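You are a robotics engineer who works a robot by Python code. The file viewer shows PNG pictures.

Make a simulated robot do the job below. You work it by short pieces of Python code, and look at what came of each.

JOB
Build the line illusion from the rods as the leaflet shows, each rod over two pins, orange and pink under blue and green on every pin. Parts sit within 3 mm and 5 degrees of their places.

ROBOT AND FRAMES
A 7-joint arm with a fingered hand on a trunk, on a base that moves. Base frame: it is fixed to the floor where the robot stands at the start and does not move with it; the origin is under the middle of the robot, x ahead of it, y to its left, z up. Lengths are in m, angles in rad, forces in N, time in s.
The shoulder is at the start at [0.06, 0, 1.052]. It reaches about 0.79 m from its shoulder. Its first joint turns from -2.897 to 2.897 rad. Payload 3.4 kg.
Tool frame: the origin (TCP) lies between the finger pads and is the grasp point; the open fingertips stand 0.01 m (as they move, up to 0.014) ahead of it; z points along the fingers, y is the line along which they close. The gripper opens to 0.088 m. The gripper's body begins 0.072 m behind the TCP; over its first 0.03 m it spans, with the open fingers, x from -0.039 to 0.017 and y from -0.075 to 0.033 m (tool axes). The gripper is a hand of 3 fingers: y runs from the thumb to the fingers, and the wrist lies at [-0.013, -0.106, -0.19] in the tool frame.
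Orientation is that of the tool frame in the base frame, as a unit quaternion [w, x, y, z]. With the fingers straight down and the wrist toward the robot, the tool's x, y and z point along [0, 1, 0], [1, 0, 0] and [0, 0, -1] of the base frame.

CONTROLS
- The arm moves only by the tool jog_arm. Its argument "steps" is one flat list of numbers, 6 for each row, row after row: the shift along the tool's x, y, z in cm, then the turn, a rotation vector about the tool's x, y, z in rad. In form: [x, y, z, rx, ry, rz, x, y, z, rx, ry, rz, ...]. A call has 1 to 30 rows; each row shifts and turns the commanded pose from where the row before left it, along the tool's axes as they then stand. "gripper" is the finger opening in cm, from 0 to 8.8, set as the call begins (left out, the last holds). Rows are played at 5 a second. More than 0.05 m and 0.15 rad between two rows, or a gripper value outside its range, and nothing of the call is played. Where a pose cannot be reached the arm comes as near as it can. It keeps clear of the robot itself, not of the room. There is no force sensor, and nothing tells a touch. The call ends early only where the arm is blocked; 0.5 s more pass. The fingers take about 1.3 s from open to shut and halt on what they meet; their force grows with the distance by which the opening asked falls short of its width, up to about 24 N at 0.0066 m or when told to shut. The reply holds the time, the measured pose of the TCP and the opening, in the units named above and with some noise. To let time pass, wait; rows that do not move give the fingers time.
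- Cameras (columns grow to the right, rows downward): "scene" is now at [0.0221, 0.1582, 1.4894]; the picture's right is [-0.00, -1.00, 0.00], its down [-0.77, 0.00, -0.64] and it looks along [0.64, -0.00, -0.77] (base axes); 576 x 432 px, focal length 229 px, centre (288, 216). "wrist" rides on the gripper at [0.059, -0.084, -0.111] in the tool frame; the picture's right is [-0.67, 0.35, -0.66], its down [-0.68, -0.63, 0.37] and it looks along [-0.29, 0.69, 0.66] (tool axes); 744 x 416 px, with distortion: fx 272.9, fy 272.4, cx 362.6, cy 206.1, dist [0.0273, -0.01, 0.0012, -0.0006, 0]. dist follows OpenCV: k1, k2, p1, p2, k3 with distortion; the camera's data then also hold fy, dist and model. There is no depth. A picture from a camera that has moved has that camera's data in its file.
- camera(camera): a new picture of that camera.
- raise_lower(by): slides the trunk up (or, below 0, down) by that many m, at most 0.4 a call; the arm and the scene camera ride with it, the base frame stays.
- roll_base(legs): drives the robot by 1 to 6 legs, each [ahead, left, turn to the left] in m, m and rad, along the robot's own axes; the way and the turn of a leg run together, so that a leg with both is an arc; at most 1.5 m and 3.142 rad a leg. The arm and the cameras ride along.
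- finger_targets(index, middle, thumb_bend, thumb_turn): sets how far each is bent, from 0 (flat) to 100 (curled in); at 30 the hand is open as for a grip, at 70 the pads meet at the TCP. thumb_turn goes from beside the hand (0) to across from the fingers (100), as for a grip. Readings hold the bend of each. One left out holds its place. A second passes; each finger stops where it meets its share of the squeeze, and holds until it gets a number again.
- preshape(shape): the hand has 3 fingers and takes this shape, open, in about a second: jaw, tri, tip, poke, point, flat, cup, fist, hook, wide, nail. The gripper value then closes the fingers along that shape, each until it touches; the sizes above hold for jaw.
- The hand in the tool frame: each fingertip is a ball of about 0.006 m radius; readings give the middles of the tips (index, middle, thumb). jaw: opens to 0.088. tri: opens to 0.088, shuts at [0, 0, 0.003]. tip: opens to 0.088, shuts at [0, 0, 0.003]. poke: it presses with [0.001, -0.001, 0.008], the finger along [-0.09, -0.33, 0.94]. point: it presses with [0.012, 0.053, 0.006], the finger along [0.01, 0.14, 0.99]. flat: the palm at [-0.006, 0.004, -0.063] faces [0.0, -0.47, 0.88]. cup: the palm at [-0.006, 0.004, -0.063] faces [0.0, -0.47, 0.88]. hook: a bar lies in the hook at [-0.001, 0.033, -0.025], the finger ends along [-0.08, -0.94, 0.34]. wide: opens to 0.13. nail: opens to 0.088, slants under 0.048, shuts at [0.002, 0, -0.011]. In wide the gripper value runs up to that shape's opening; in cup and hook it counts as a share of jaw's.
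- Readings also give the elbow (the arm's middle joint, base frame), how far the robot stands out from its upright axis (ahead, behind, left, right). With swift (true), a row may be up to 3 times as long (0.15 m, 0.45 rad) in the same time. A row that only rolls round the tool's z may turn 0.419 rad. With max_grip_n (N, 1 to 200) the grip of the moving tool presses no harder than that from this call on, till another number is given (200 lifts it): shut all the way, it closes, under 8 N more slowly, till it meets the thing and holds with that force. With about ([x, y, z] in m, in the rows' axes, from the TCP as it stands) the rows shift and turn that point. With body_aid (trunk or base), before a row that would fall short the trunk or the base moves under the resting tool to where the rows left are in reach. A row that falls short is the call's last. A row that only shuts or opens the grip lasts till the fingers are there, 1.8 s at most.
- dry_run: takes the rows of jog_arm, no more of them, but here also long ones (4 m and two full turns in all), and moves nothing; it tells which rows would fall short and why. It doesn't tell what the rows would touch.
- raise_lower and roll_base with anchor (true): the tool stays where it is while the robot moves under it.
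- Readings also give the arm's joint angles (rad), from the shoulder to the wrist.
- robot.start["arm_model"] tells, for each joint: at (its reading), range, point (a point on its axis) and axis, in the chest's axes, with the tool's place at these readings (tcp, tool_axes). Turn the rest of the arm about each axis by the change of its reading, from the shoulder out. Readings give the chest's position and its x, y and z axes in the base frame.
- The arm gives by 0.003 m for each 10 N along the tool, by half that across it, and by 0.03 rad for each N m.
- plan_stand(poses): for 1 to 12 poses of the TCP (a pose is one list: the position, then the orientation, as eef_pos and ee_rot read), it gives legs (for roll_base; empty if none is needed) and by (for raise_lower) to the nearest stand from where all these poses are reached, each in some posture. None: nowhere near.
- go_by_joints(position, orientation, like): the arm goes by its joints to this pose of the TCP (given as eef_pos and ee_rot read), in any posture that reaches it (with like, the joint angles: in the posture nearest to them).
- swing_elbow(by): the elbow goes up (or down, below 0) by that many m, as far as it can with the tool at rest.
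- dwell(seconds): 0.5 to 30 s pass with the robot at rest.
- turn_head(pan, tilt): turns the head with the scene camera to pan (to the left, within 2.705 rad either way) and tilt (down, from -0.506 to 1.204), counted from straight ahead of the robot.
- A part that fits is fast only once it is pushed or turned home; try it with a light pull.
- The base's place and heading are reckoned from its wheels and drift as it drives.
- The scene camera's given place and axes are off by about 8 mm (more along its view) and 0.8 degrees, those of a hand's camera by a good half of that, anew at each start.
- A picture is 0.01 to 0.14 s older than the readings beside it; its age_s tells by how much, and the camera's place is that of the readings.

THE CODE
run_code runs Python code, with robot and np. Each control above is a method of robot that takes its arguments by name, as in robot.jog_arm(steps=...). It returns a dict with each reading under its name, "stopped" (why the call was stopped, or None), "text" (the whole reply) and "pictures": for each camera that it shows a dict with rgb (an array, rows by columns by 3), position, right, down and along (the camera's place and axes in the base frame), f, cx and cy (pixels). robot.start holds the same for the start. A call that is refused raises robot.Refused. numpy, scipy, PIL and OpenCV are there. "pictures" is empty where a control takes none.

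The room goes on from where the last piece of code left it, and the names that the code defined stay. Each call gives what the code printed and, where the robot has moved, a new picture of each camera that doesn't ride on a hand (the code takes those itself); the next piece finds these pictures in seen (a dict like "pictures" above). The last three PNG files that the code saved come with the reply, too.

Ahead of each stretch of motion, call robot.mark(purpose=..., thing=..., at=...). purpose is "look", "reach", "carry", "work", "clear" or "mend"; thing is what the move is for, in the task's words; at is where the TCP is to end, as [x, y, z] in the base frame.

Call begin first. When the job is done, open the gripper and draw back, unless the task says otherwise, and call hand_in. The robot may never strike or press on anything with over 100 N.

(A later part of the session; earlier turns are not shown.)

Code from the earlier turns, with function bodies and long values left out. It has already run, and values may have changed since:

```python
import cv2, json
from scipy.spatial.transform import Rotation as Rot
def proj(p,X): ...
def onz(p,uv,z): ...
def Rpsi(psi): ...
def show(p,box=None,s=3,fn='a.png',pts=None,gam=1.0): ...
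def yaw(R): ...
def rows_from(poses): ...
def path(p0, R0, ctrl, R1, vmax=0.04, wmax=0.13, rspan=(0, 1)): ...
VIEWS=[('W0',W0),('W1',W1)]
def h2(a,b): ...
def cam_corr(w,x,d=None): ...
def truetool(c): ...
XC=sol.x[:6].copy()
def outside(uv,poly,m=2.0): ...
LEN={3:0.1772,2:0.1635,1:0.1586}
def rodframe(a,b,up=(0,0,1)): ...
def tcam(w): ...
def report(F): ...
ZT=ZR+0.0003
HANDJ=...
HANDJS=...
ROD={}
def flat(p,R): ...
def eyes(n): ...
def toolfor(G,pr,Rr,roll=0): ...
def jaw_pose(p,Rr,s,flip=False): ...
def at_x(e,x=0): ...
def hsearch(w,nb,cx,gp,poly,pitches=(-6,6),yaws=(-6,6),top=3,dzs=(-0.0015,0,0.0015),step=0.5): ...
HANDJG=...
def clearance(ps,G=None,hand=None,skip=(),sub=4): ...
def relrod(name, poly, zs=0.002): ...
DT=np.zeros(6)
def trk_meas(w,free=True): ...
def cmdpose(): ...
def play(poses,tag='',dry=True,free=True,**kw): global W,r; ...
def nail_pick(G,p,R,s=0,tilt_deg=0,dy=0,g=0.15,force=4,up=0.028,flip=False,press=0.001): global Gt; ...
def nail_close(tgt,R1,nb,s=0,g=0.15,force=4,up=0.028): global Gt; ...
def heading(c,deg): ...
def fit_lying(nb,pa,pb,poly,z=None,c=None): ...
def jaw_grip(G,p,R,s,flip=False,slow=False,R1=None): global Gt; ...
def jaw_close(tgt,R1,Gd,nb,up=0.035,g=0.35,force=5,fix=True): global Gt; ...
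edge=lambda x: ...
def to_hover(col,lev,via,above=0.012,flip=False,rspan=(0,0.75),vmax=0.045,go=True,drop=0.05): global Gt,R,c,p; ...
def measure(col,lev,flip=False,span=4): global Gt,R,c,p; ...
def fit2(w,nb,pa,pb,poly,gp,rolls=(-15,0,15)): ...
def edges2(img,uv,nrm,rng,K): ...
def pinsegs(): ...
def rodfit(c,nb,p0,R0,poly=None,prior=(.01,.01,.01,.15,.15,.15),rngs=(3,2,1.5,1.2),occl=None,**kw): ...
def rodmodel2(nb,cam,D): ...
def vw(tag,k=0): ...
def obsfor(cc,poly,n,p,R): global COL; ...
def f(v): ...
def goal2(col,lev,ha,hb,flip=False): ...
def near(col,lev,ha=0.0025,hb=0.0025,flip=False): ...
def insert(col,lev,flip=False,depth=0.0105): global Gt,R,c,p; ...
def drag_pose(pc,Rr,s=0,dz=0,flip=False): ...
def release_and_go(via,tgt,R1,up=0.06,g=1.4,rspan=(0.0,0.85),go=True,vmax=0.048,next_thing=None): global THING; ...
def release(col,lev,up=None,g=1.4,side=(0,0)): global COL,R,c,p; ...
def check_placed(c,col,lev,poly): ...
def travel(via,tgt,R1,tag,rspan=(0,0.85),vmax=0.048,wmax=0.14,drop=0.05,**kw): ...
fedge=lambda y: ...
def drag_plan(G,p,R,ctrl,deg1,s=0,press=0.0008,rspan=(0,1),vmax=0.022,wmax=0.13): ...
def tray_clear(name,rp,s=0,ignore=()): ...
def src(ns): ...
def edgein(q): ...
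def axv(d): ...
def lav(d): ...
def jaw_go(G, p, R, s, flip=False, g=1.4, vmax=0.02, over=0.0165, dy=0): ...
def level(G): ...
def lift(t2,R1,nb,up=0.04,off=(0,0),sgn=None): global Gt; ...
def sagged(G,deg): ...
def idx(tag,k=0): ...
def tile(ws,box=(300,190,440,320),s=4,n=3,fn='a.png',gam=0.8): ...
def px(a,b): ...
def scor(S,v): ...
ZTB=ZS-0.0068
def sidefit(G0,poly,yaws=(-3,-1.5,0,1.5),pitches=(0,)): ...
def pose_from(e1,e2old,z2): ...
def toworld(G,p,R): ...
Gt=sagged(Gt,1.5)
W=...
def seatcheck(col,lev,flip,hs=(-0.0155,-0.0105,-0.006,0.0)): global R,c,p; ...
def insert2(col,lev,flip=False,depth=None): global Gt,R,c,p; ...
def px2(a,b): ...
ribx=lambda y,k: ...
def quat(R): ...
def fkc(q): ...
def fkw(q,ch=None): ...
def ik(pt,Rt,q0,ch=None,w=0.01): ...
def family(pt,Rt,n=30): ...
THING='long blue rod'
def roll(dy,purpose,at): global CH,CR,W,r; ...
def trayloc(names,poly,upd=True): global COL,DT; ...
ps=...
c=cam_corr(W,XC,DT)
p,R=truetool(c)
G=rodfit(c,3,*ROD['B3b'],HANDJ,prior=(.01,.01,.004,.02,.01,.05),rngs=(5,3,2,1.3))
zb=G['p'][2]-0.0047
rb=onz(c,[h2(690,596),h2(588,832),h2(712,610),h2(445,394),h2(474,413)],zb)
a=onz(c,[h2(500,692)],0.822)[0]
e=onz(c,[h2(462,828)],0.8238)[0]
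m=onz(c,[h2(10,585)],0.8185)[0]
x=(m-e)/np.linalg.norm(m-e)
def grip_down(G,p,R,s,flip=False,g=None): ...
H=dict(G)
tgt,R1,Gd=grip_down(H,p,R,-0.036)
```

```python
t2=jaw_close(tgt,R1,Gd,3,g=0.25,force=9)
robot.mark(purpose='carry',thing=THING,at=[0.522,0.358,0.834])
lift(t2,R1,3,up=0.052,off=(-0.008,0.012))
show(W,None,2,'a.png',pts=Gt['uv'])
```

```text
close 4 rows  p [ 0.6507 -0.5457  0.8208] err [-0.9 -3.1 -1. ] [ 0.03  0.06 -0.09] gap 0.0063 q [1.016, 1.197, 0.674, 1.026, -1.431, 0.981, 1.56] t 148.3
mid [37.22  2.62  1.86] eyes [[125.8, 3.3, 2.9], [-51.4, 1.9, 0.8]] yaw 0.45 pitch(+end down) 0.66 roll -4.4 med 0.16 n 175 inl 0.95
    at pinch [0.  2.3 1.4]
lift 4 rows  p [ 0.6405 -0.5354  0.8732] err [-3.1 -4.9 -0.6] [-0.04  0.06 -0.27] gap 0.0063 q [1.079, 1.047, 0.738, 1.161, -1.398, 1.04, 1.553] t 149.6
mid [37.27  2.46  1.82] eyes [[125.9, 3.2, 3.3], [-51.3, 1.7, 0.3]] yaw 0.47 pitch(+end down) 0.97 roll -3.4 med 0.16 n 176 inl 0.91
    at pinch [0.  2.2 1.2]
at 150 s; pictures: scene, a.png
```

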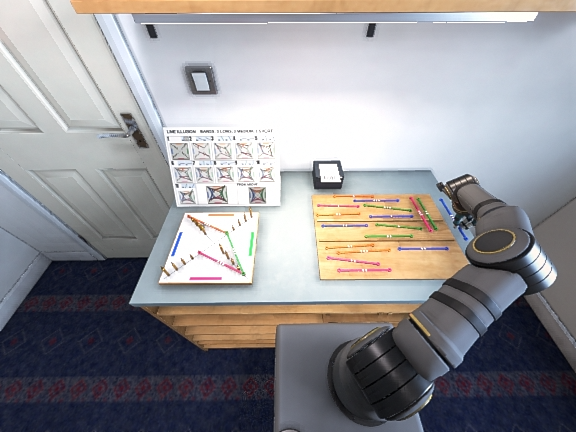

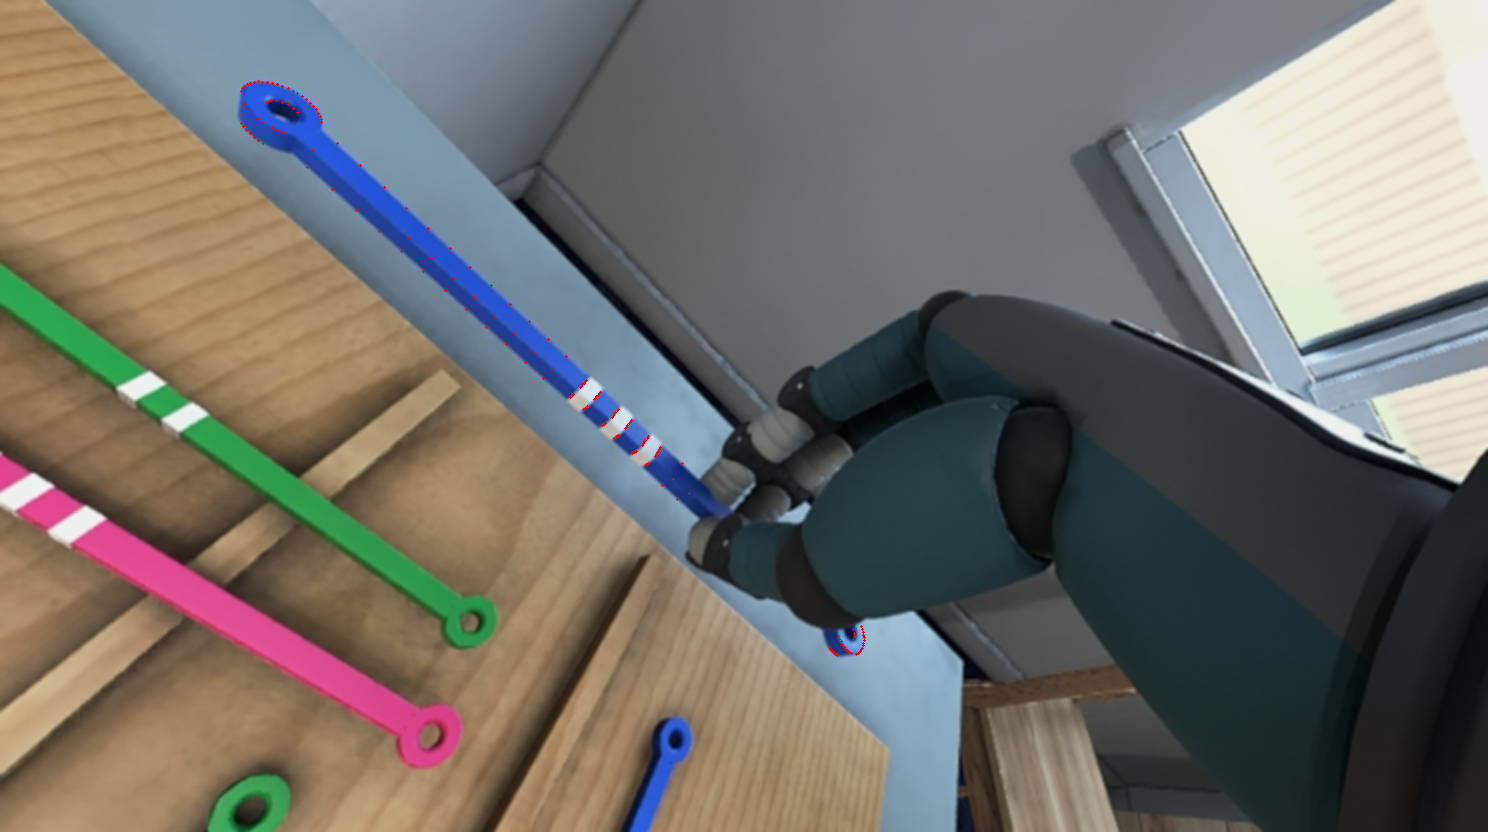

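```python
c=cam_corr(W,XC,DT);COL='P';F=rodfit(c,3,*ROD['P3b'],HANDJG,prior=(.01,.01,.004,.02,.02,.05),rngs=(6,4,2,1.3));report(F)
if F['inl']>0.6: ROD['P3b']=(F['p'],F['R'])
COL='G';F=rodfit(c,2,*ROD['G2b'],HANDJG,prior=(.01,.01,.004,.02,.02,.05),rngs=(6,4,2,1.3));report(F)
COL='B';ROD.pop('B3b')
roll(0.16,'carry',[0.522,0.358,0.834])
Gt=hsearch(W,3,0.037,Gt['at_pinch'],HANDJG,pitches=(-2,6),yaws=(-3,3),dzs=(-0.001,0,0.001))
DT=np.zeros(6);trayloc(['B1','G1','G2a','B2b'],HANDJG)
show(W,None,2,'a.png',pts=Gt['uv'])
ps=to_hover('B',0,[(0.63,-0.25,0.93),(0.62,0.0,0.94),(0.58,0.2,0.94)],above=0.012,flip=True,go=False,drop=0.03)
```

```text
mid [ 739.12 -458.09  817.55] eyes [[826.8, -446.9, 810.9], [651.5, -469.2, 824.2]] yaw 7.25 pitch(+end down) -4.31 roll 0.1 med 0.20 n 90 inl 0.78
mid [ 743.71 -483.56  816.94] eyes [[824.9, -475.6, 811.2], [662.5, -491.5, 822.7]] yaw 5.57 pitch(+end down) -4.01 roll 1.7 med 0.14 n 141 inl 0.91
None [0.0951, -0.0207, 0.119] [0.6239, -0.383, 0.8723] 0.0063 151.2
mid [37.62  3.42  2.33] eyes [[126.1, 6.4, 4.6], [-50.9, 0.5, 0.0]] yaw 1.91 pitch(+end down) 1.48 roll -2.8 med 0.12 n 179 inl 0.94
    at pinch [0.  2.2 1.4]
   B1 [[-0.2, -1.2, 0.1], [0.2, -1.1, 0.1]] 131 0.79
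   G1 [[-0.8, -1.5, 0.3], [-0.2, -1.5, 0.3]] 141 0.87
   G2a [[-0.1, -1.3, 0.3], [0.1, -1.3, 0.3]] 120 0.91
   B2b [[0.0, -1.2, 0.1], [0.5, -1.2, 0.1]] 90 0.99
  DT [0.1 1.3 0.  0.  0.  0. ]
  clearance hand 9.8 mm NW4 2 22 | rod 5.6 mm (np.str_('NW1'), 22)
  rows 23 yaw -55.7
every row is in reach
fingertips at the last pose, as now bent (base frame): [[0.528, 0.356, 0.851], [0.517, 0.348, 0.851], [0.517, 0.365, 0.852]]
at 151 s; pictures: scene, a.png
```

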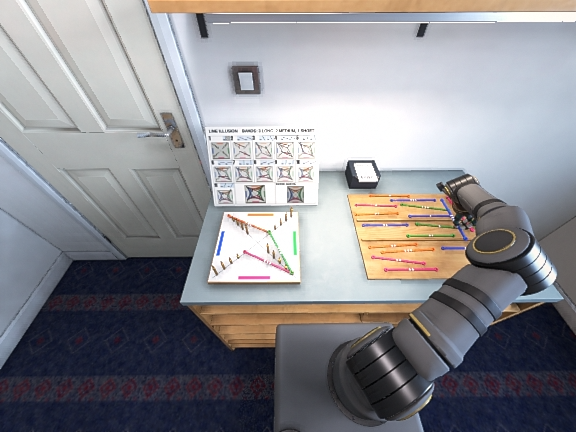

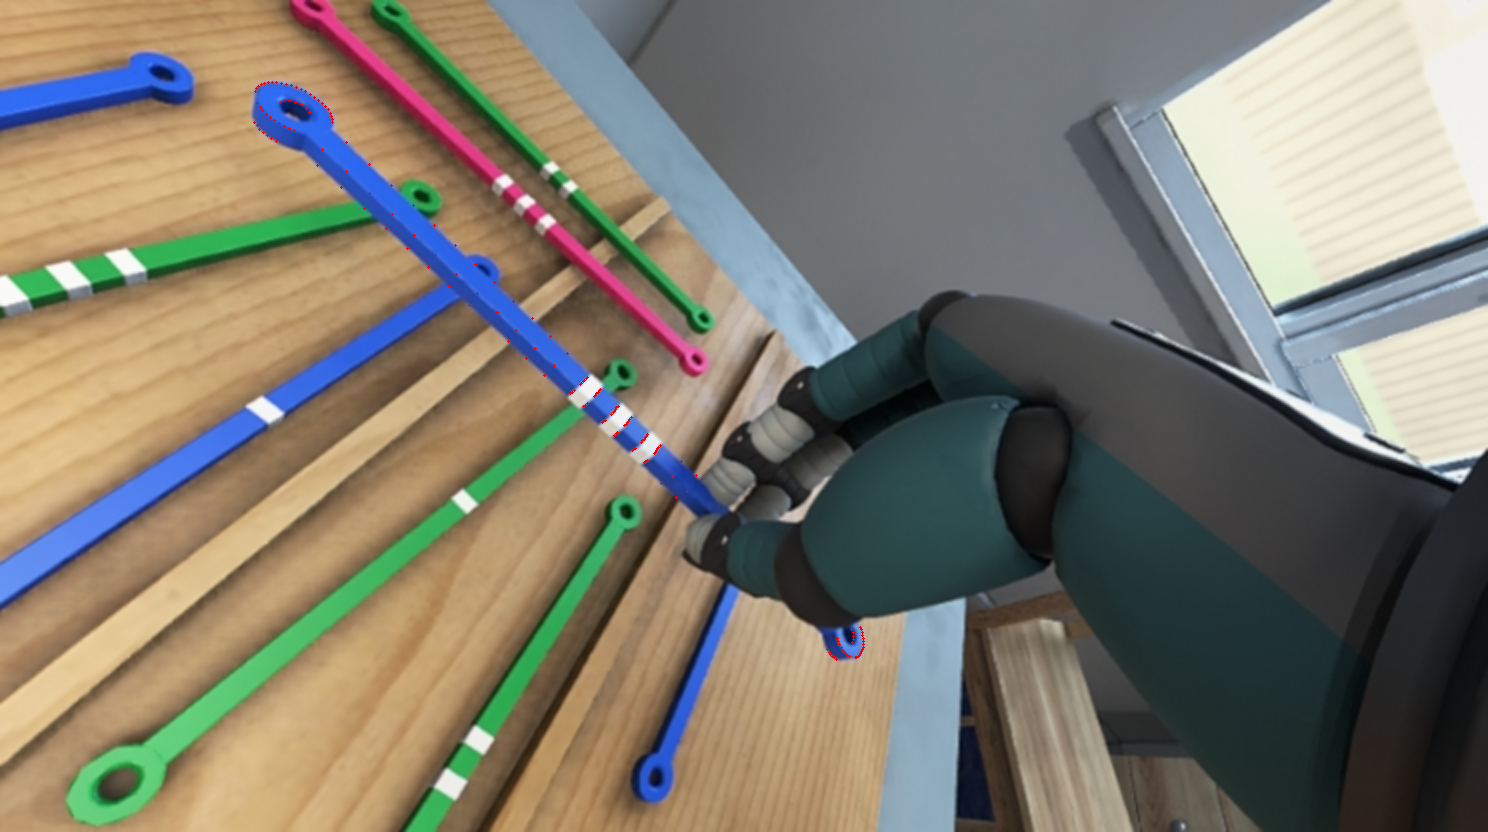

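```python
wv=[w for t,w in VIEWS if t=='roll'][0];cl=cam_corr(wv,XC);LF=onz(cl,[h2(349,114),h2(0,76)],ZTB);print('leaflet foot',LF)
def leafclear(ps,G):
    n=np.cross(LF[1]-LF[0],[0,0,1]);n/=np.linalg.norm(n);n*=-np.sign(n[0]);m=9
    for q,Rq in ps:
        for e in list(G['eyes'])+[np.array([0.07,-0.084,-0.111]),np.array([0,0.03,-0.03])]:
            X=Rq@e+q
            if X[1]>LF[0][1]-0.03: m=min(m,(X-LF[0])@n)
    print('  ahead of the leaflet foot by %.0f mm'%(m*1000));return m
via=[(0.62,-0.25,0.93),(0.58,0.0,0.94),(0.53,0.18,0.94)]
ps=to_hover('B',0,via,above=0.012,flip=True,go=False,drop=0.03)
assert leafclear(ps,Gt)>0.015
DBO=np.r_[0.0,0.002,0.0015,0,0,0]
d=to_hover('B',0,via,above=0.012,flip=True,drop=0.03)
show(W,None,2,'a.png',pts=np.r_[Gt['uv'],c['uvb']])
```

```text
leaflet foot [[0.7387 0.0855 0.7994]
 [0.7254 0.1679 0.7994]]
  clearance hand 9.8 mm NW4 2 22 | rod 5.6 mm (np.str_('NW1'), 22)
  rows 23 yaw -55.7
every row is in reach
fingertips at the last pose, as now bent (base frame): [[0.529, 0.356, 0.851], [0.517, 0.348, 0.851], [0.517, 0.365, 0.852]]
  ahead of the leaflet foot by 54 mm
  clearance hand 9.8 mm NW4 2 22 | rod 5.6 mm (np.str_('NW1'), 22)
  rows 23 yaw -55.7
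B0 hover 23 rows  p [0.5203 0.3579 0.8517] err [-0.8  0.8 -1.2] [-0.02  0.17 -0.2 ] gap 0.006 q [-0.454, 1.204, 0.869, 1.031, -1.339, 1.672, 2.381] t 157.0
mid [38.03  3.74  3.66] eyes [[126.4, 7.7, 9.3], [-50.3, -0.3, -2.0]] yaw 2.60 pitch(+end down) 3.66 roll -3.0 med 0.17 n 178 inl 0.93
    at pinch [0.  2.  1.2]
  board d [ 3.1  1.4  1.   0.1 -0.2 -4.1] n 267 med 0.16 inl 0.98
  eye-pin (along, across, underside over tip) +end [ 2. -2.  6.]  -end [ 2.   0.2 12.2]
at 157 s; pictures: scene, a.png
```

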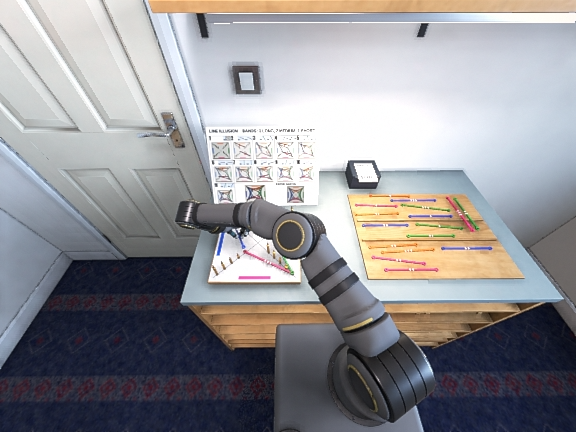

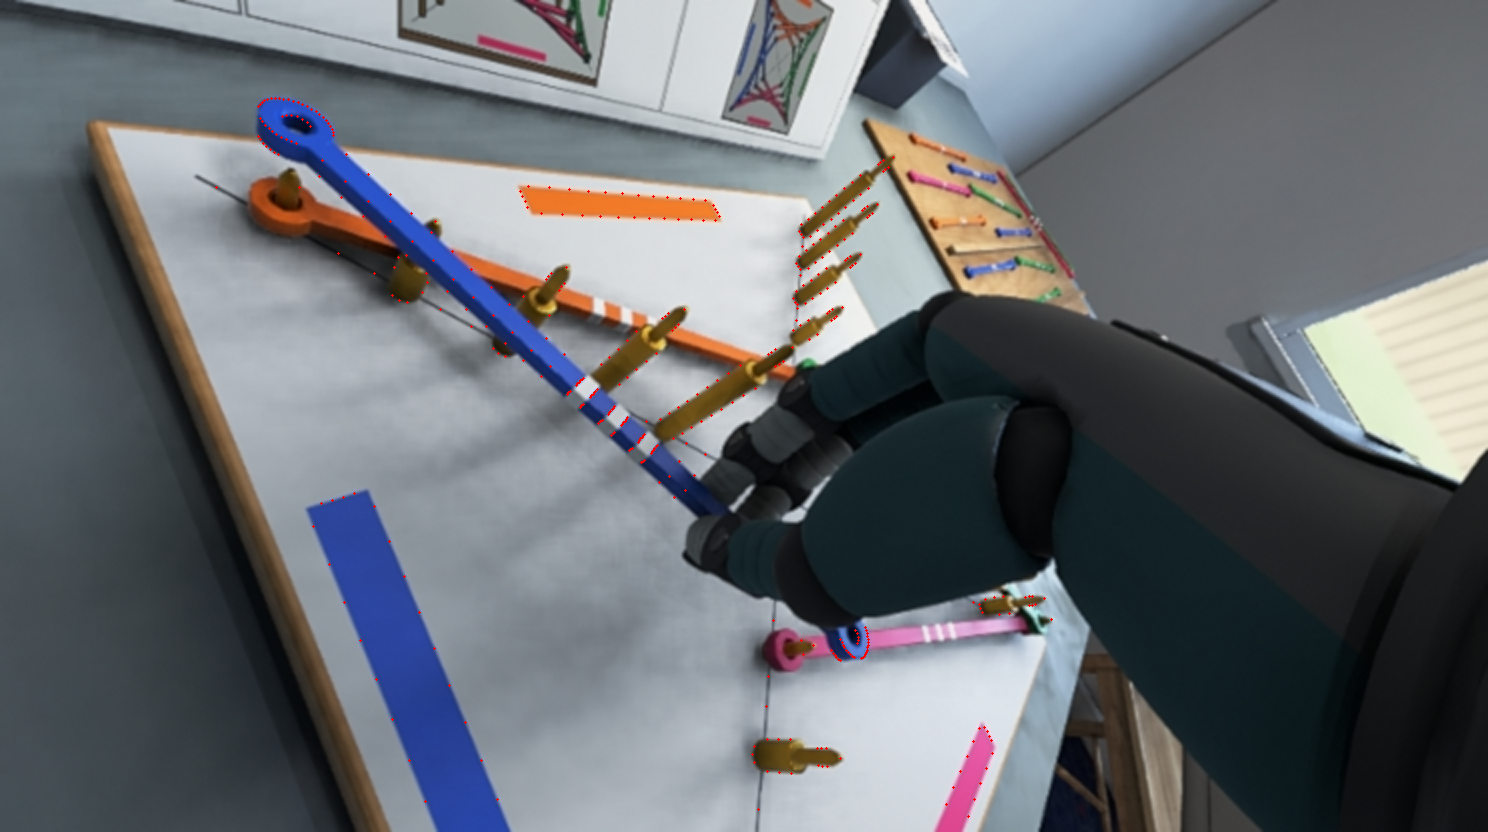

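```python
DBO=np.r_[c['d'][:3]*0.7+DBO[:3]*0.3,0,0,0]
d=near('B',0,0.003,0.003,flip=True)
show(W,(100,30,560,416),3,'a.png',pts=np.r_[Gt['uv'],c['uvb']],gam=0.7)
```

```text
B0 near 2 rows  p [0.5185 0.3575 0.8439] err [-2.2 -1.3 -1.3] [-0.27 -0.32  0.15] gap 0.006 q [-0.428, 1.208, 0.895, 1.093, -1.382, 1.655, 2.436] t 157.7
mid [38.02  3.76  3.67] eyes [[126.3, 7.8, 9.3], [-50.3, -0.2, -2.0]] yaw 2.60 pitch(+end down) 3.67 roll -2.8 med 0.16 n 178 inl 0.93
    at pinch [0.  2.  1.2]
  board d [ 2.4  1.2  1.9  0.5  0.6 -1.7] n 268 med 0.16 inl 0.97
  eye-pin (along, across, underside over tip) +end [ 0.  -0.4  2.8]  -end [-0.1  0.4  3.8]
at 158 s; pictures: scene, a.png
```

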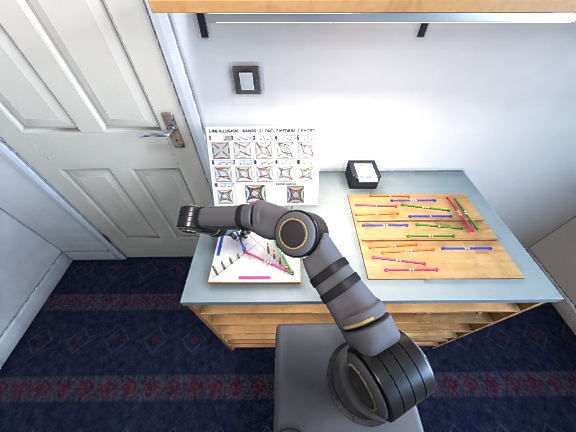

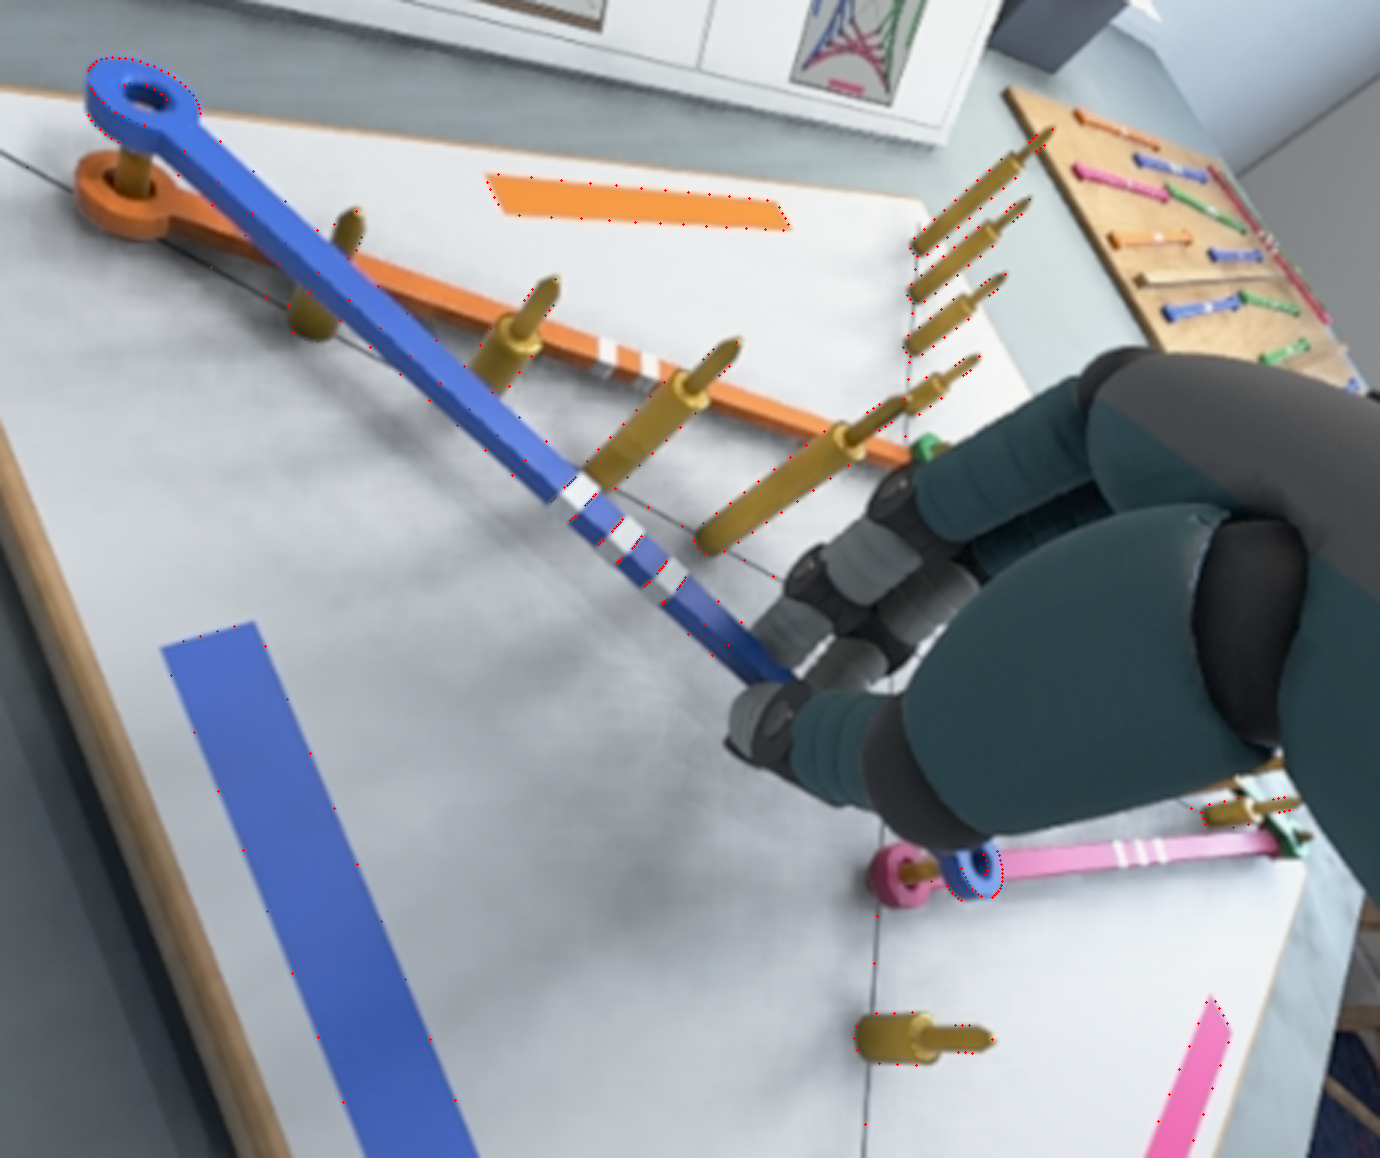

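```python
d,G=insert2('B',0,True)
show(W,(100,30,560,416),3,'a.png',pts=np.r_[G['uv'],c['uvb']],gam=0.7)
```

```text
B0 insert 6 rows  p [0.5167 0.3574 0.834 ] err [-4.  -1.3  0.5] [ 0.1 -0.2 -0.4] gap 0.006 q [-0.424, 1.218, 0.885, 1.112, -1.388, 1.625, 2.452] t 159.3
  board d [ 3.3  0.7  0.7  1.1 -2.6 -3.2] n 268 med 0.16 inl 0.97
   inl 0.92 n 168
  eye-pin (along, across, underside over tip) +end [-0.5  0.5 -7.3]  -end [-0.7 -0.1 -7.9]
at 159 s; pictures: scene, a.png
```

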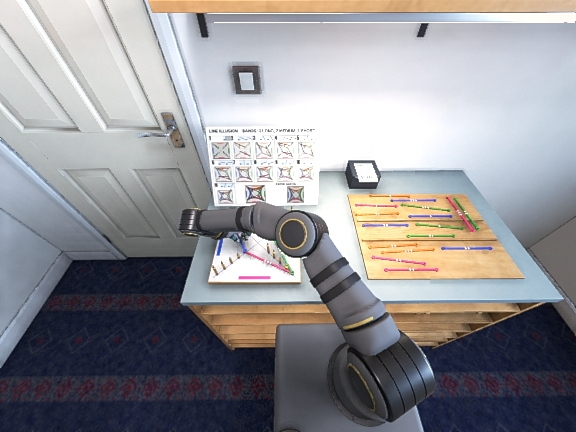

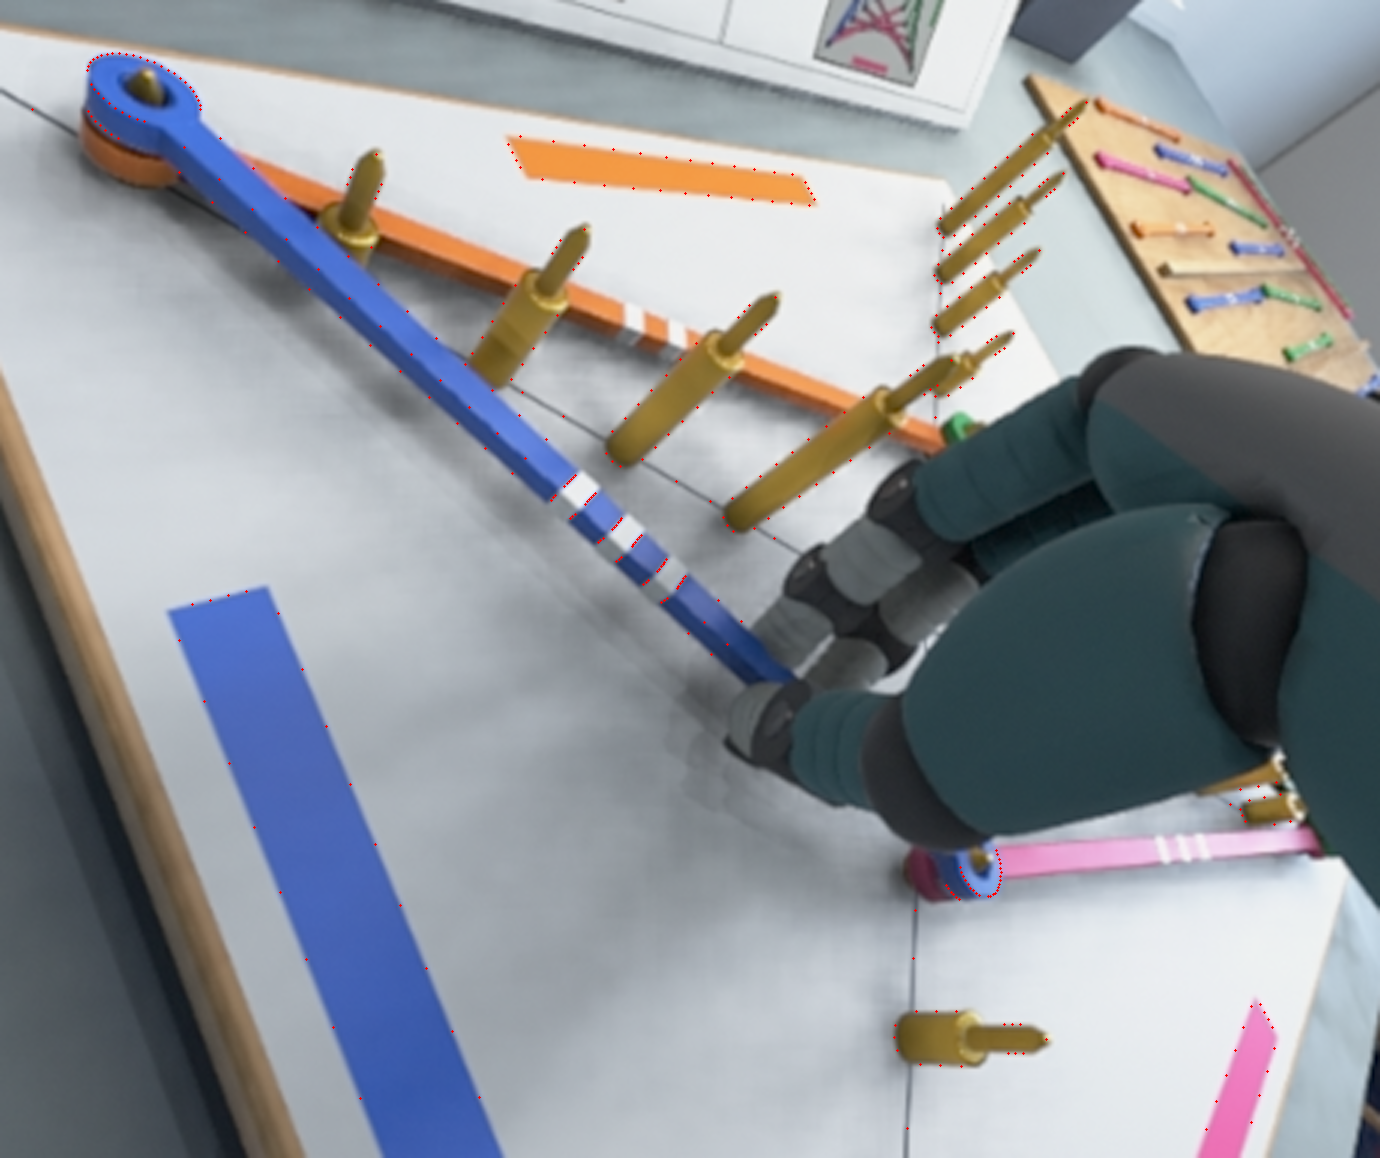

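```python
F=release('B',0,g=1.2,side=(0.004,-0.010))
show(W,None,2,'a.png',pts=F['uv'])
def dummy(nb,s_,sg=0):
    H=dict(nb=nb,R=np.diag([1.,-1,-1]),p=np.array([-s_,0.001,0.0015]));H['eyes']=np.array([H['p']+[LEN[nb]/2,0,0],H['p']-[LEN[nb]/2,0,0]]);H['at_pinch']=at_x(H['eyes']);return sagged(H,sg) if sg else H
import io,contextlib
def quiet(f,*a,**k):
    with contextlib.redirect_stdout(io.StringIO()): return f(*a,**k)
for col,flip in(('O',False),('O',True),('P',False),('B',False),('G',True),('G',False)):
  for lev in(1,2,3):
    o=[]
    for s_ in(-0.024,0.001,0.012,0.018,0.024,0.03):
        t,Rq=toolfor(dummy([3,2,1,2,3][lev],s_),*goal2(col,lev,-0.0115,-0.0115,flip));o.append(round(quiet(clearance,[(t+[0,0,0.03],Rq),(t,Rq)])[0]*1000,1))
    print(col,flip,lev,round(yaw(Rq)),o)
```

```text
clearance hand 3.9 mm B0 3 0 
release 6 rows  p [0.5224 0.3449 0.8949] err [ 0.5 -2.3  0.9] [-0.23 -0.07 -0.09] gap 0.0129 q [-0.356, 1.084, 0.944, 1.176, -1.344, 1.695, 2.398] t 161.8
  board d [ 1.1  1.7  0.8  0.1  1.2 -3. ] n 279 med 0.15 inl 0.97
  placed B 0 eye errors mm [[0.6, 0.6, 0.4], [0.4, -0.2, 0.7]] n 203 inl 0.97
O False 1 -8 [np.float64(3.2), np.float64(2.3), np.float64(2.4), np.float64(2.8), np.float64(-1.0), np.float64(-5.5)]
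O False 2 6 [np.float64(19.9), np.float64(14.3), np.float64(13.0), np.float64(12.7), np.float64(10.1), np.float64(6.4)]
O False 3 20 [np.float64(14.8), np.float64(27.9), np.float64(25.0), np.float64(23.9), np.float64(23.2), np.float64(23.0)]
O True 1 172 [np.float64(-2.9), np.float64(3.7), np.float64(4.1), np.float64(4.2), np.float64(4.7), np.float64(5.1)]
O True 2 -174 [np.float64(8.2), np.float64(15.3), np.float64(17.2), np.float64(18.6), np.float64(20.1), np.float64(17.7)]
O True 3 -160 [np.float64(22.7), np.float64(28.0), np.float64(21.1), np.float64(18.3), np.float64(16.6), np.float64(14.4)]
P False 1 -8 [np.float64(-2.9), np.float64(3.7), np.float64(4.1), np.float64(4.2), np.float64(4.7), np.float64(5.1)]
P False 2 6 [np.float64(8.2), np.float64(15.3), np.float64(17.2), np.float64(18.6), np.float64(20.1), np.float64(17.7)]
P False 3 20 [np.float64(22.7), np.float64(28.0), np.float64(21.1), np.float64(18.3), np.float64(16.6), np.float64(14.4)]
B False 1 110 [np.float64(-1.5), np.float64(-2.8), np.float64(-2.4), np.float64(-1.9), np.float64(-1.3), np.float64(-0.7)]
B False 2 96 [np.float64(7.7), np.float64(10.0), np.float64(12.7), np.float64(14.4), np.float64(16.3), np.float64(18.3)]
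B False 3 82 [np.float64(18.3), np.float64(24.2), np.float64(21.3), np.float64(17.6), np.float64(14.8), np.float64(13.2)]
G True 1 -70 [np.float64(-1.5), np.float64(-2.8), np.float64(-2.4), np.float64(-1.9), np.float64(-1.3), np.float64(-0.7)]
G True 2 -84 [np.float64(7.7), np.float64(10.0), np.float64(12.7), np.float64(14.4), np.float64(16.3), np.float64(18.3)]
G True 3 -98 [np.float64(18.3), np.float64(24.2), np.float64(21.3), np.float64(17.6), np.float64(14.8), np.float64(13.2)]
G False 1 110 [np.float64(0.7), np.float64(-1.2), np.float64(-1.2), np.float64(-1.2), np.float64(-2.6), np.float64(-2.4)]
G False 2 96 [np.float64(17.5), np.float64(11.0), np.float64(9.5), np.float64(9.2), np.float64(9.2), np.float64(7.8)]
G False 3 82 [np.float64(16.1), np.float64(24.1), np.float64(21.2), np.float64(20.1), np.float64(19.6), np.float64(19.5)]
at 162 s; pictures: scene, a.png
```

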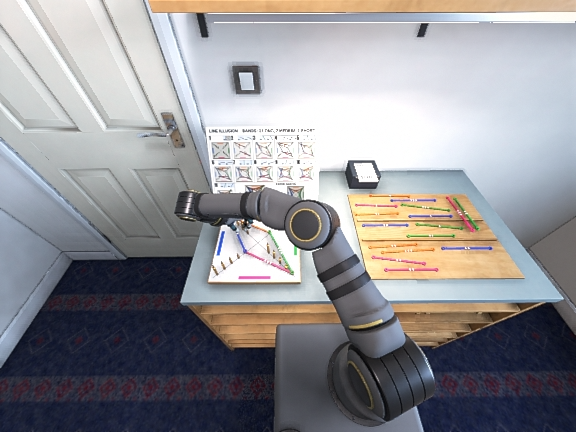

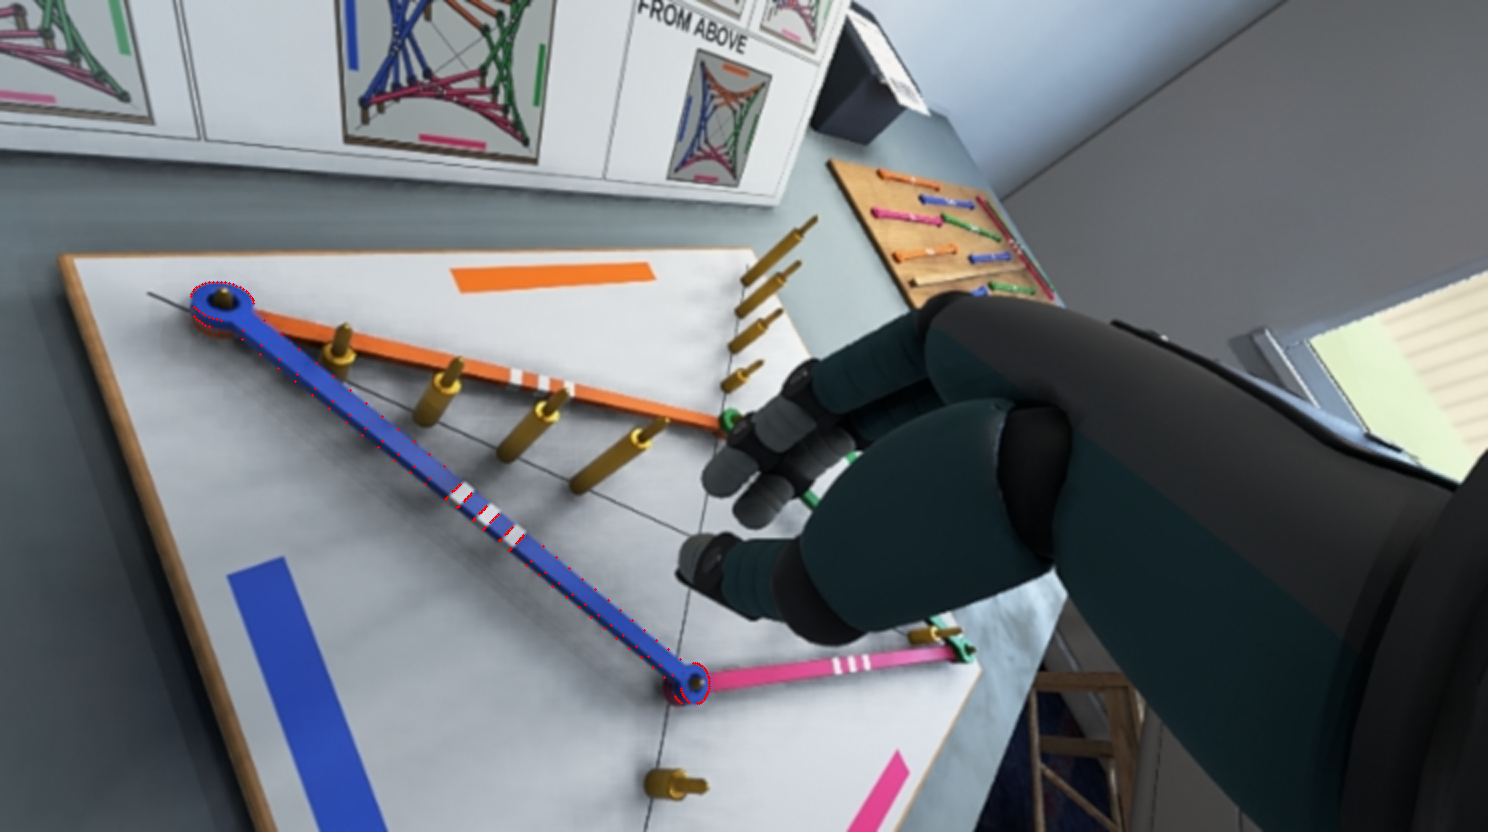

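```python
NAMES={'O':'orange','P':'pink','B':'blue','G':'green'};SIZES={3:'long',2:'medium',1:'short'}
def setrod(name):
    global THING,COL,NAME
    NAME=name;COL=name[0];THING=SIZES[int(name[1])]+' '+NAMES[COL]+' rod'
def reach_press(name,via,s=-0.012,above=0.013,g=0.2,go=True,rspan=(0,0.85),yawoff=0,flip=False):
    global p,R
    setrod(name);pc,Rr=ROD[name];tgt,R1=drag_pose(pc,Rr,s,above,flip);tgt=tgt-DT[:3];R1=Rpsi(np.radians(yaw(R1)+yawoff))
    p0,R0=cmdpose();ps=path(p0,R0,[np.array(v,float) for v in via]+[tgt+[0,0,0.05],tgt+[0,0,0.025],tgt],R1,vmax=0.048,wmax=0.14,rspan=rspan)
    a,b=ps[-2][0],ps[-1][0]
    if np.linalg.norm(a-b)>0.012: ps=ps[:-1]+[(a+(b-a)*0.72,R1),ps[-1]]
    h,_=clearance([(x+DBO[:3],y) for x,y in ps]);assert h>0.003
    if not go: print(len(ps),robot.dry_run(steps=rows_from(ps))['text']);return ps
    robot.mark(purpose='reach',thing=THING,at=list(map(float,tgt-[0,0,above])))
    play(ps,name+' hover',gripper=g,max_grip_n=5)
    G,p,R=relrod(name,HANDJS);report(G);return G
def edgefit(c,zs,xs,poly,plot=False):
    # offset (m, along +y) of the tray's left top edge from the model, from the step dark side -> light top
    img=cv2.GaussianBlur(c['rgb'].astype(np.float32),(0,0),0.6);o=np.arange(-0.006,0.0061,0.0002);res=[]
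    from scipy.ndimage import map_coordinates
    for x in xs:
        X=np.c_[np.full(len(o),x),edge(x)+o,np.full(len(o),zs)];uv=proj(c,X)
        if not((uv>3).all() and (uv<[740,412]).all() and outside(uv,poly).all()): continue
        v=np.array([map_coordinates(img[...,k],[uv[:,1],uv[:,0]],order=1) for k in range(3)]).T
        wood=(v[:,0]>v[:,1])&(v[:,1]>v[:,2]);g=-np.gradient(v[:,1]+v[:,0])*wood
        k=g.argmax()
        if 2<k<len(o)-3 and g[k]>1: res.append(o[k])
    res=np.array(res);m=np.median(res) if len(res) else np.nan
    print('   edge offset %.1f mm, n %d, spread %.1f'%(m*1000,len(res),np.median(abs(res-m))*1000 if len(res) else 0));return m
G=reach_press('O2a',[(0.54,0.28,0.93),(0.62,0.05,0.94)])
c=cam_corr(W,XC,DT);eo=edgefit(c,G['p'][2]-0.0047,np.linspace(0.66,0.76,30),HANDJS)
xs=np.linspace(0.62,0.8,40)
show(W,None,2,'a.png',pts=np.r_[G['uv'],proj(c,np.c_[xs,edge(xs)+eo,np.full(40,G['p'][2]-0.0047)])])
```

```text
clearance hand 20.2 mm NW4 0 0 
O2a hover 16 rows  p [ 0.7071 -0.1545  0.834 ] err [-1.9  0.4  1.3] [ 0.08  0.04 -0.02] gap 0.001 q [1.166, 1.264, 1.138, 1.396, -1.237, 0.579, 0.11] t 166.2
   O2a off map [-1.3  1.5  1.4] n 205 inl 0.98
mid [ 707.28 -141.16  812.27] eyes [[695.2, -60.3, 812.2], [719.3, -222.0, 812.3]] yaw 98.48 pitch(+end down) -0.02 roll -1.5 med 0.11 n 205 inl 0.98
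   edge offset 3.4 mm, n 30, spread 0.1
at 166 s; pictures: scene, a.png
```

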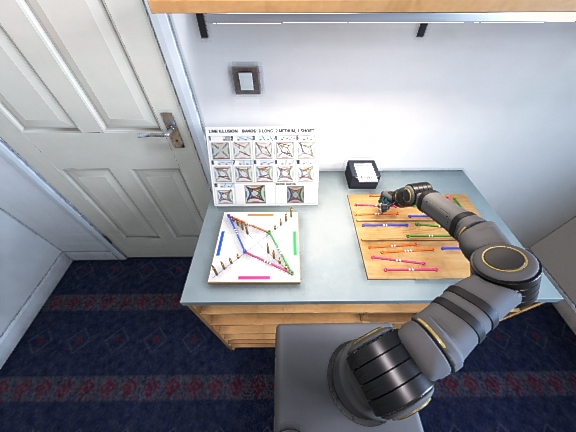

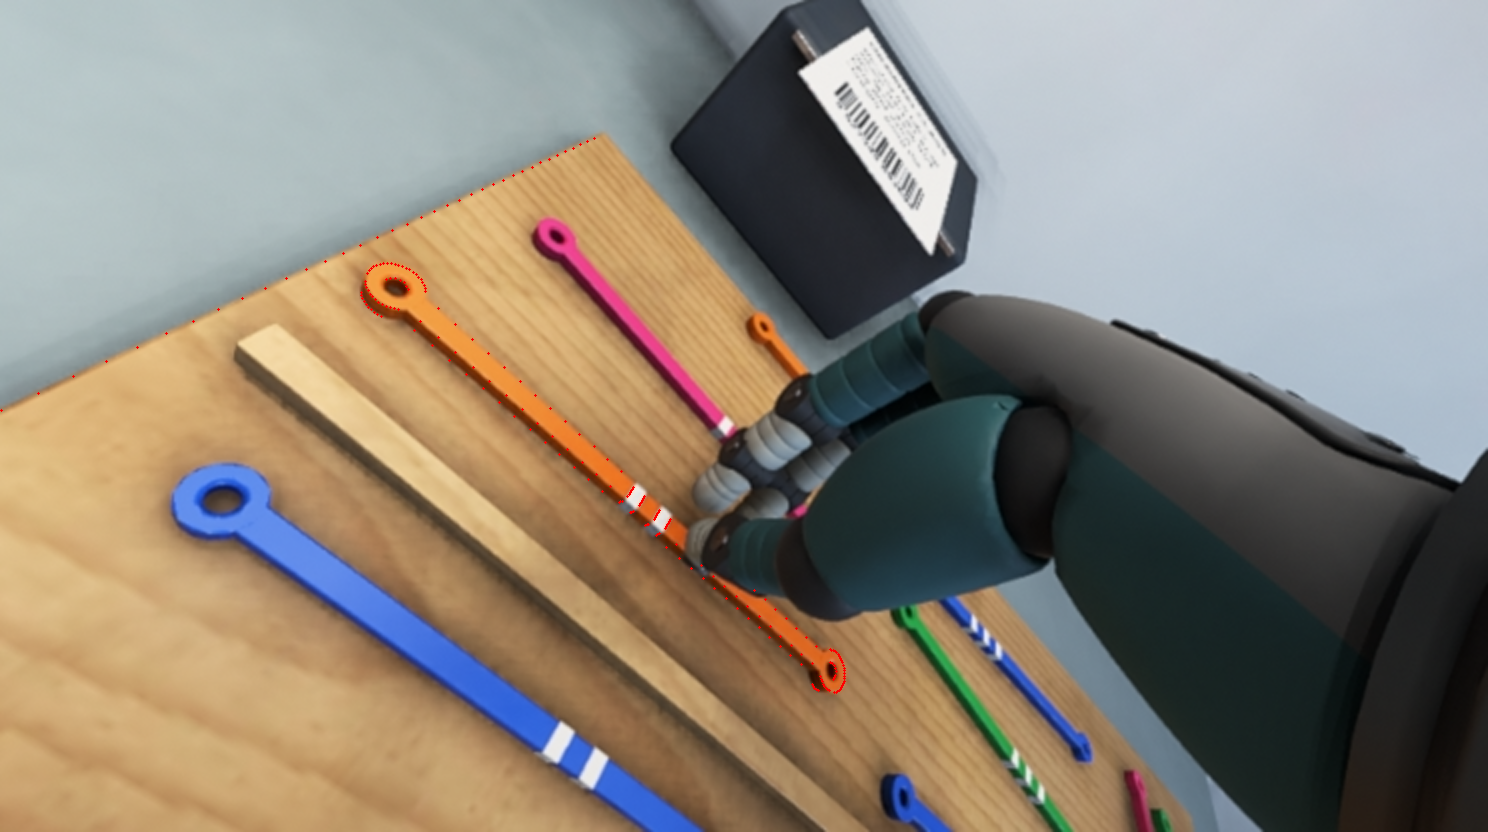

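```python
def slide_left(G,eo,s=-0.012,inside=0.005,press=0.0006,ctrl=(),dx=0,deg=None,vmax=0.028,go=True):
    global p,R
    p,R=truetool(cam_corr(W,XC,DT))
    pf,Rf=flat(G['p'],G['R']);x=Rf[:,0] if deg is None else heading(pf,deg)[1][:,0];hd=np.degrees(np.arctan2(x[1],x[0]))-90
    st=pf+[dx,0,0];t=0
    for i in range(5): q=st+x*t;t+=(edge(q[0])+eo-inside-q[1])/x[1]
    goal=(st+x*t)[:2]
    ps,rp=drag_plan(G,p,R,[np.array(k) for k in ctrl]+[goal],hd,s=s,press=press,vmax=vmax)
    ps=ps[:4]+ps[5:]
    q,Rq=ps[-1];ps+=[(q+[0,0,0.003],Rq),(q+[0,0,0.009]+x*0.001,Rq)]
    tray_clear(NAME,rp,s)
    if not go: print(robot.dry_run(steps=rows_from(ps))['text']);return ps,rp
    robot.mark(purpose='work',thing=THING,at=list(map(float,q)))
    play(ps,NAME+' slide')
    ROD[NAME]=(np.r_[goal,ZT],rp[-1][1]);return after_slide()
def after_slide():
    global p,R,c
    G,p,R=relrod(NAME,HANDJS);c=cam_corr(W,XC,DT)
    eo=edgefit(c,G['p'][2]-0.0047,G['p'][0]+np.linspace(-0.05,0.05,40),HANDJS);G['inside']=edge(G['p'][0])+eo-G['p'][1];G['eo']=eo
    report(G);print('   middle inside the edge by %.1f mm'%(G['inside']*1000));return G
G=slide_left(G,eo)
xs=np.linspace(0.62,0.8,40)
show(W,None,2,'a.png',pts=np.r_[G['uv'],proj(c,np.c_[xs,edge(xs)+G['eo'],np.full(40,G['p'][2]-0.0047)])])
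```

```text
rod clear 27.2 mm of P1 | press point 41.9 mm from P1
O2a slide 10 rows  p [ 0.6929 -0.0643  0.8277] err [-1.4 -2.1 -1.8] [-0.02  0.05  0.03] gap 0.0007 q [1.038, 1.101, 1.03, 1.621, -1.447, 0.473, 0.583] t 168.8
   O2a off map [-0.1 -3.3 -0. ] n 195 inl 0.94
   edge offset 4.4 mm, n 40, spread 0.0
mid [693.95 -55.42 810.83] eyes [[683.3, 25.6, 810.9], [704.6, -136.5, 810.8]] yaw 97.48 pitch(+end down) 0.04 roll -2.1 med 0.16 n 195 inl 0.94
   middle inside the edge by 9.3 mm
at 169 s; pictures: scene, a.png
```

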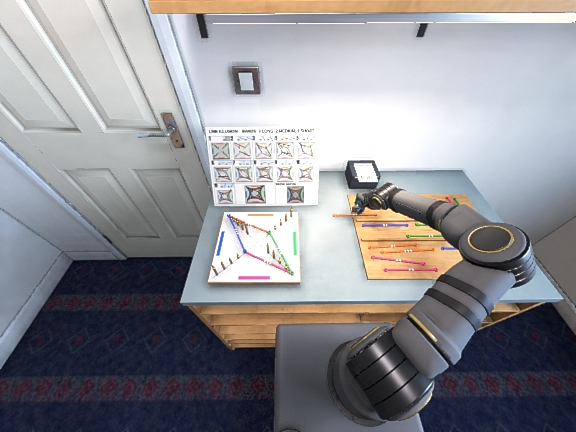

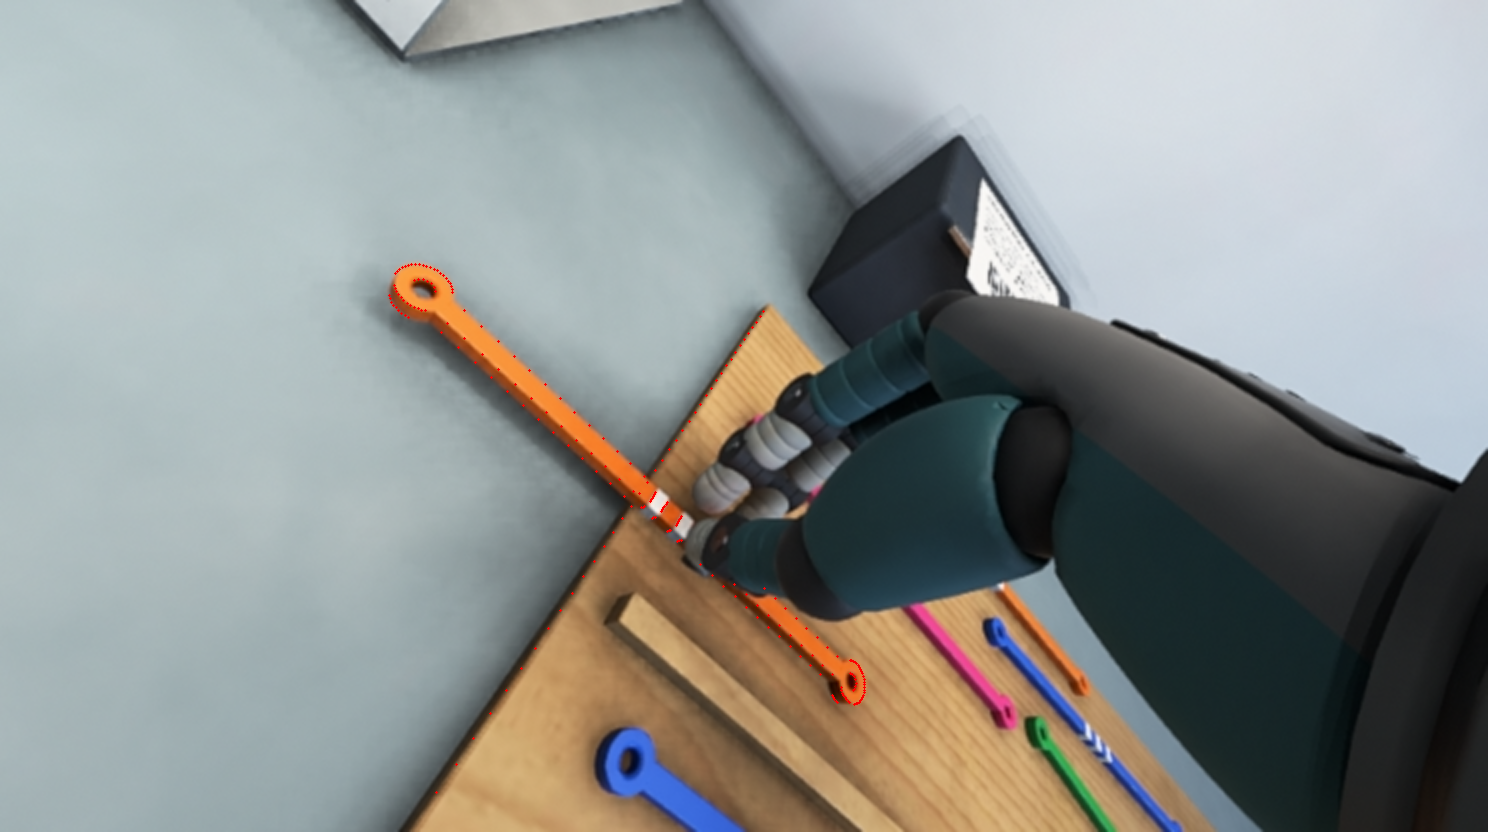

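```python
p,R=truetool(cam_corr(W,XC,DT))
pf,Rf=flat(G['p'],G['R']);pf[2]=G['p'][2];x=Rf[:,0];s_=(p-pf)@x
t0,R0=drag_pose(pf,Rf,s_,-0.0006);t1=t0+x*0.0052
ps=[(p,R),(t0+[0,0,0.002],R0),(t0,R0),(t0+x*0.003,R0),(t1,R0),(t1,R0),(t1+[0,0,0.003],R0),(t1+[0,0,0.009],R0)]
robot.mark(purpose='work',thing=THING,at=list(map(float,t1)))
play(ps,'nudge');ROD[NAME]=(np.r_[(pf+x*0.005)[:2],ZT],Rf);G=after_slide()
xs=np.linspace(0.62,0.8,40)
show(W,(180,120,460,400),4,'a.png',pts=np.r_[G['uv'],proj(c,np.c_[xs,edge(xs)+G['eo'],np.full(40,G['p'][2]-0.0047)])])
```

```text
nudge 7 rows  p [ 0.6939 -0.0574  0.8281] err [ 1.  -0.7  0. ] [0.07 0.03 0.04] gap 0.0007 q [1.009, 1.08, 1.005, 1.627, -1.466, 0.466, 0.649] t 170.8
   O2a off map [0.3 0.1 0.1] n 196 inl 0.95
   edge offset 4.4 mm, n 22, spread 0.0
mid [693.62 -50.41 810.97] eyes [[681.4, 30.4, 811.1], [705.8, -131.2, 810.9]] yaw 98.58 pitch(+end down) 0.06 roll -2.2 med 0.12 n 196 inl 0.95
   middle inside the edge by 4.2 mm
at 171 s; pictures: scene, a.png
```

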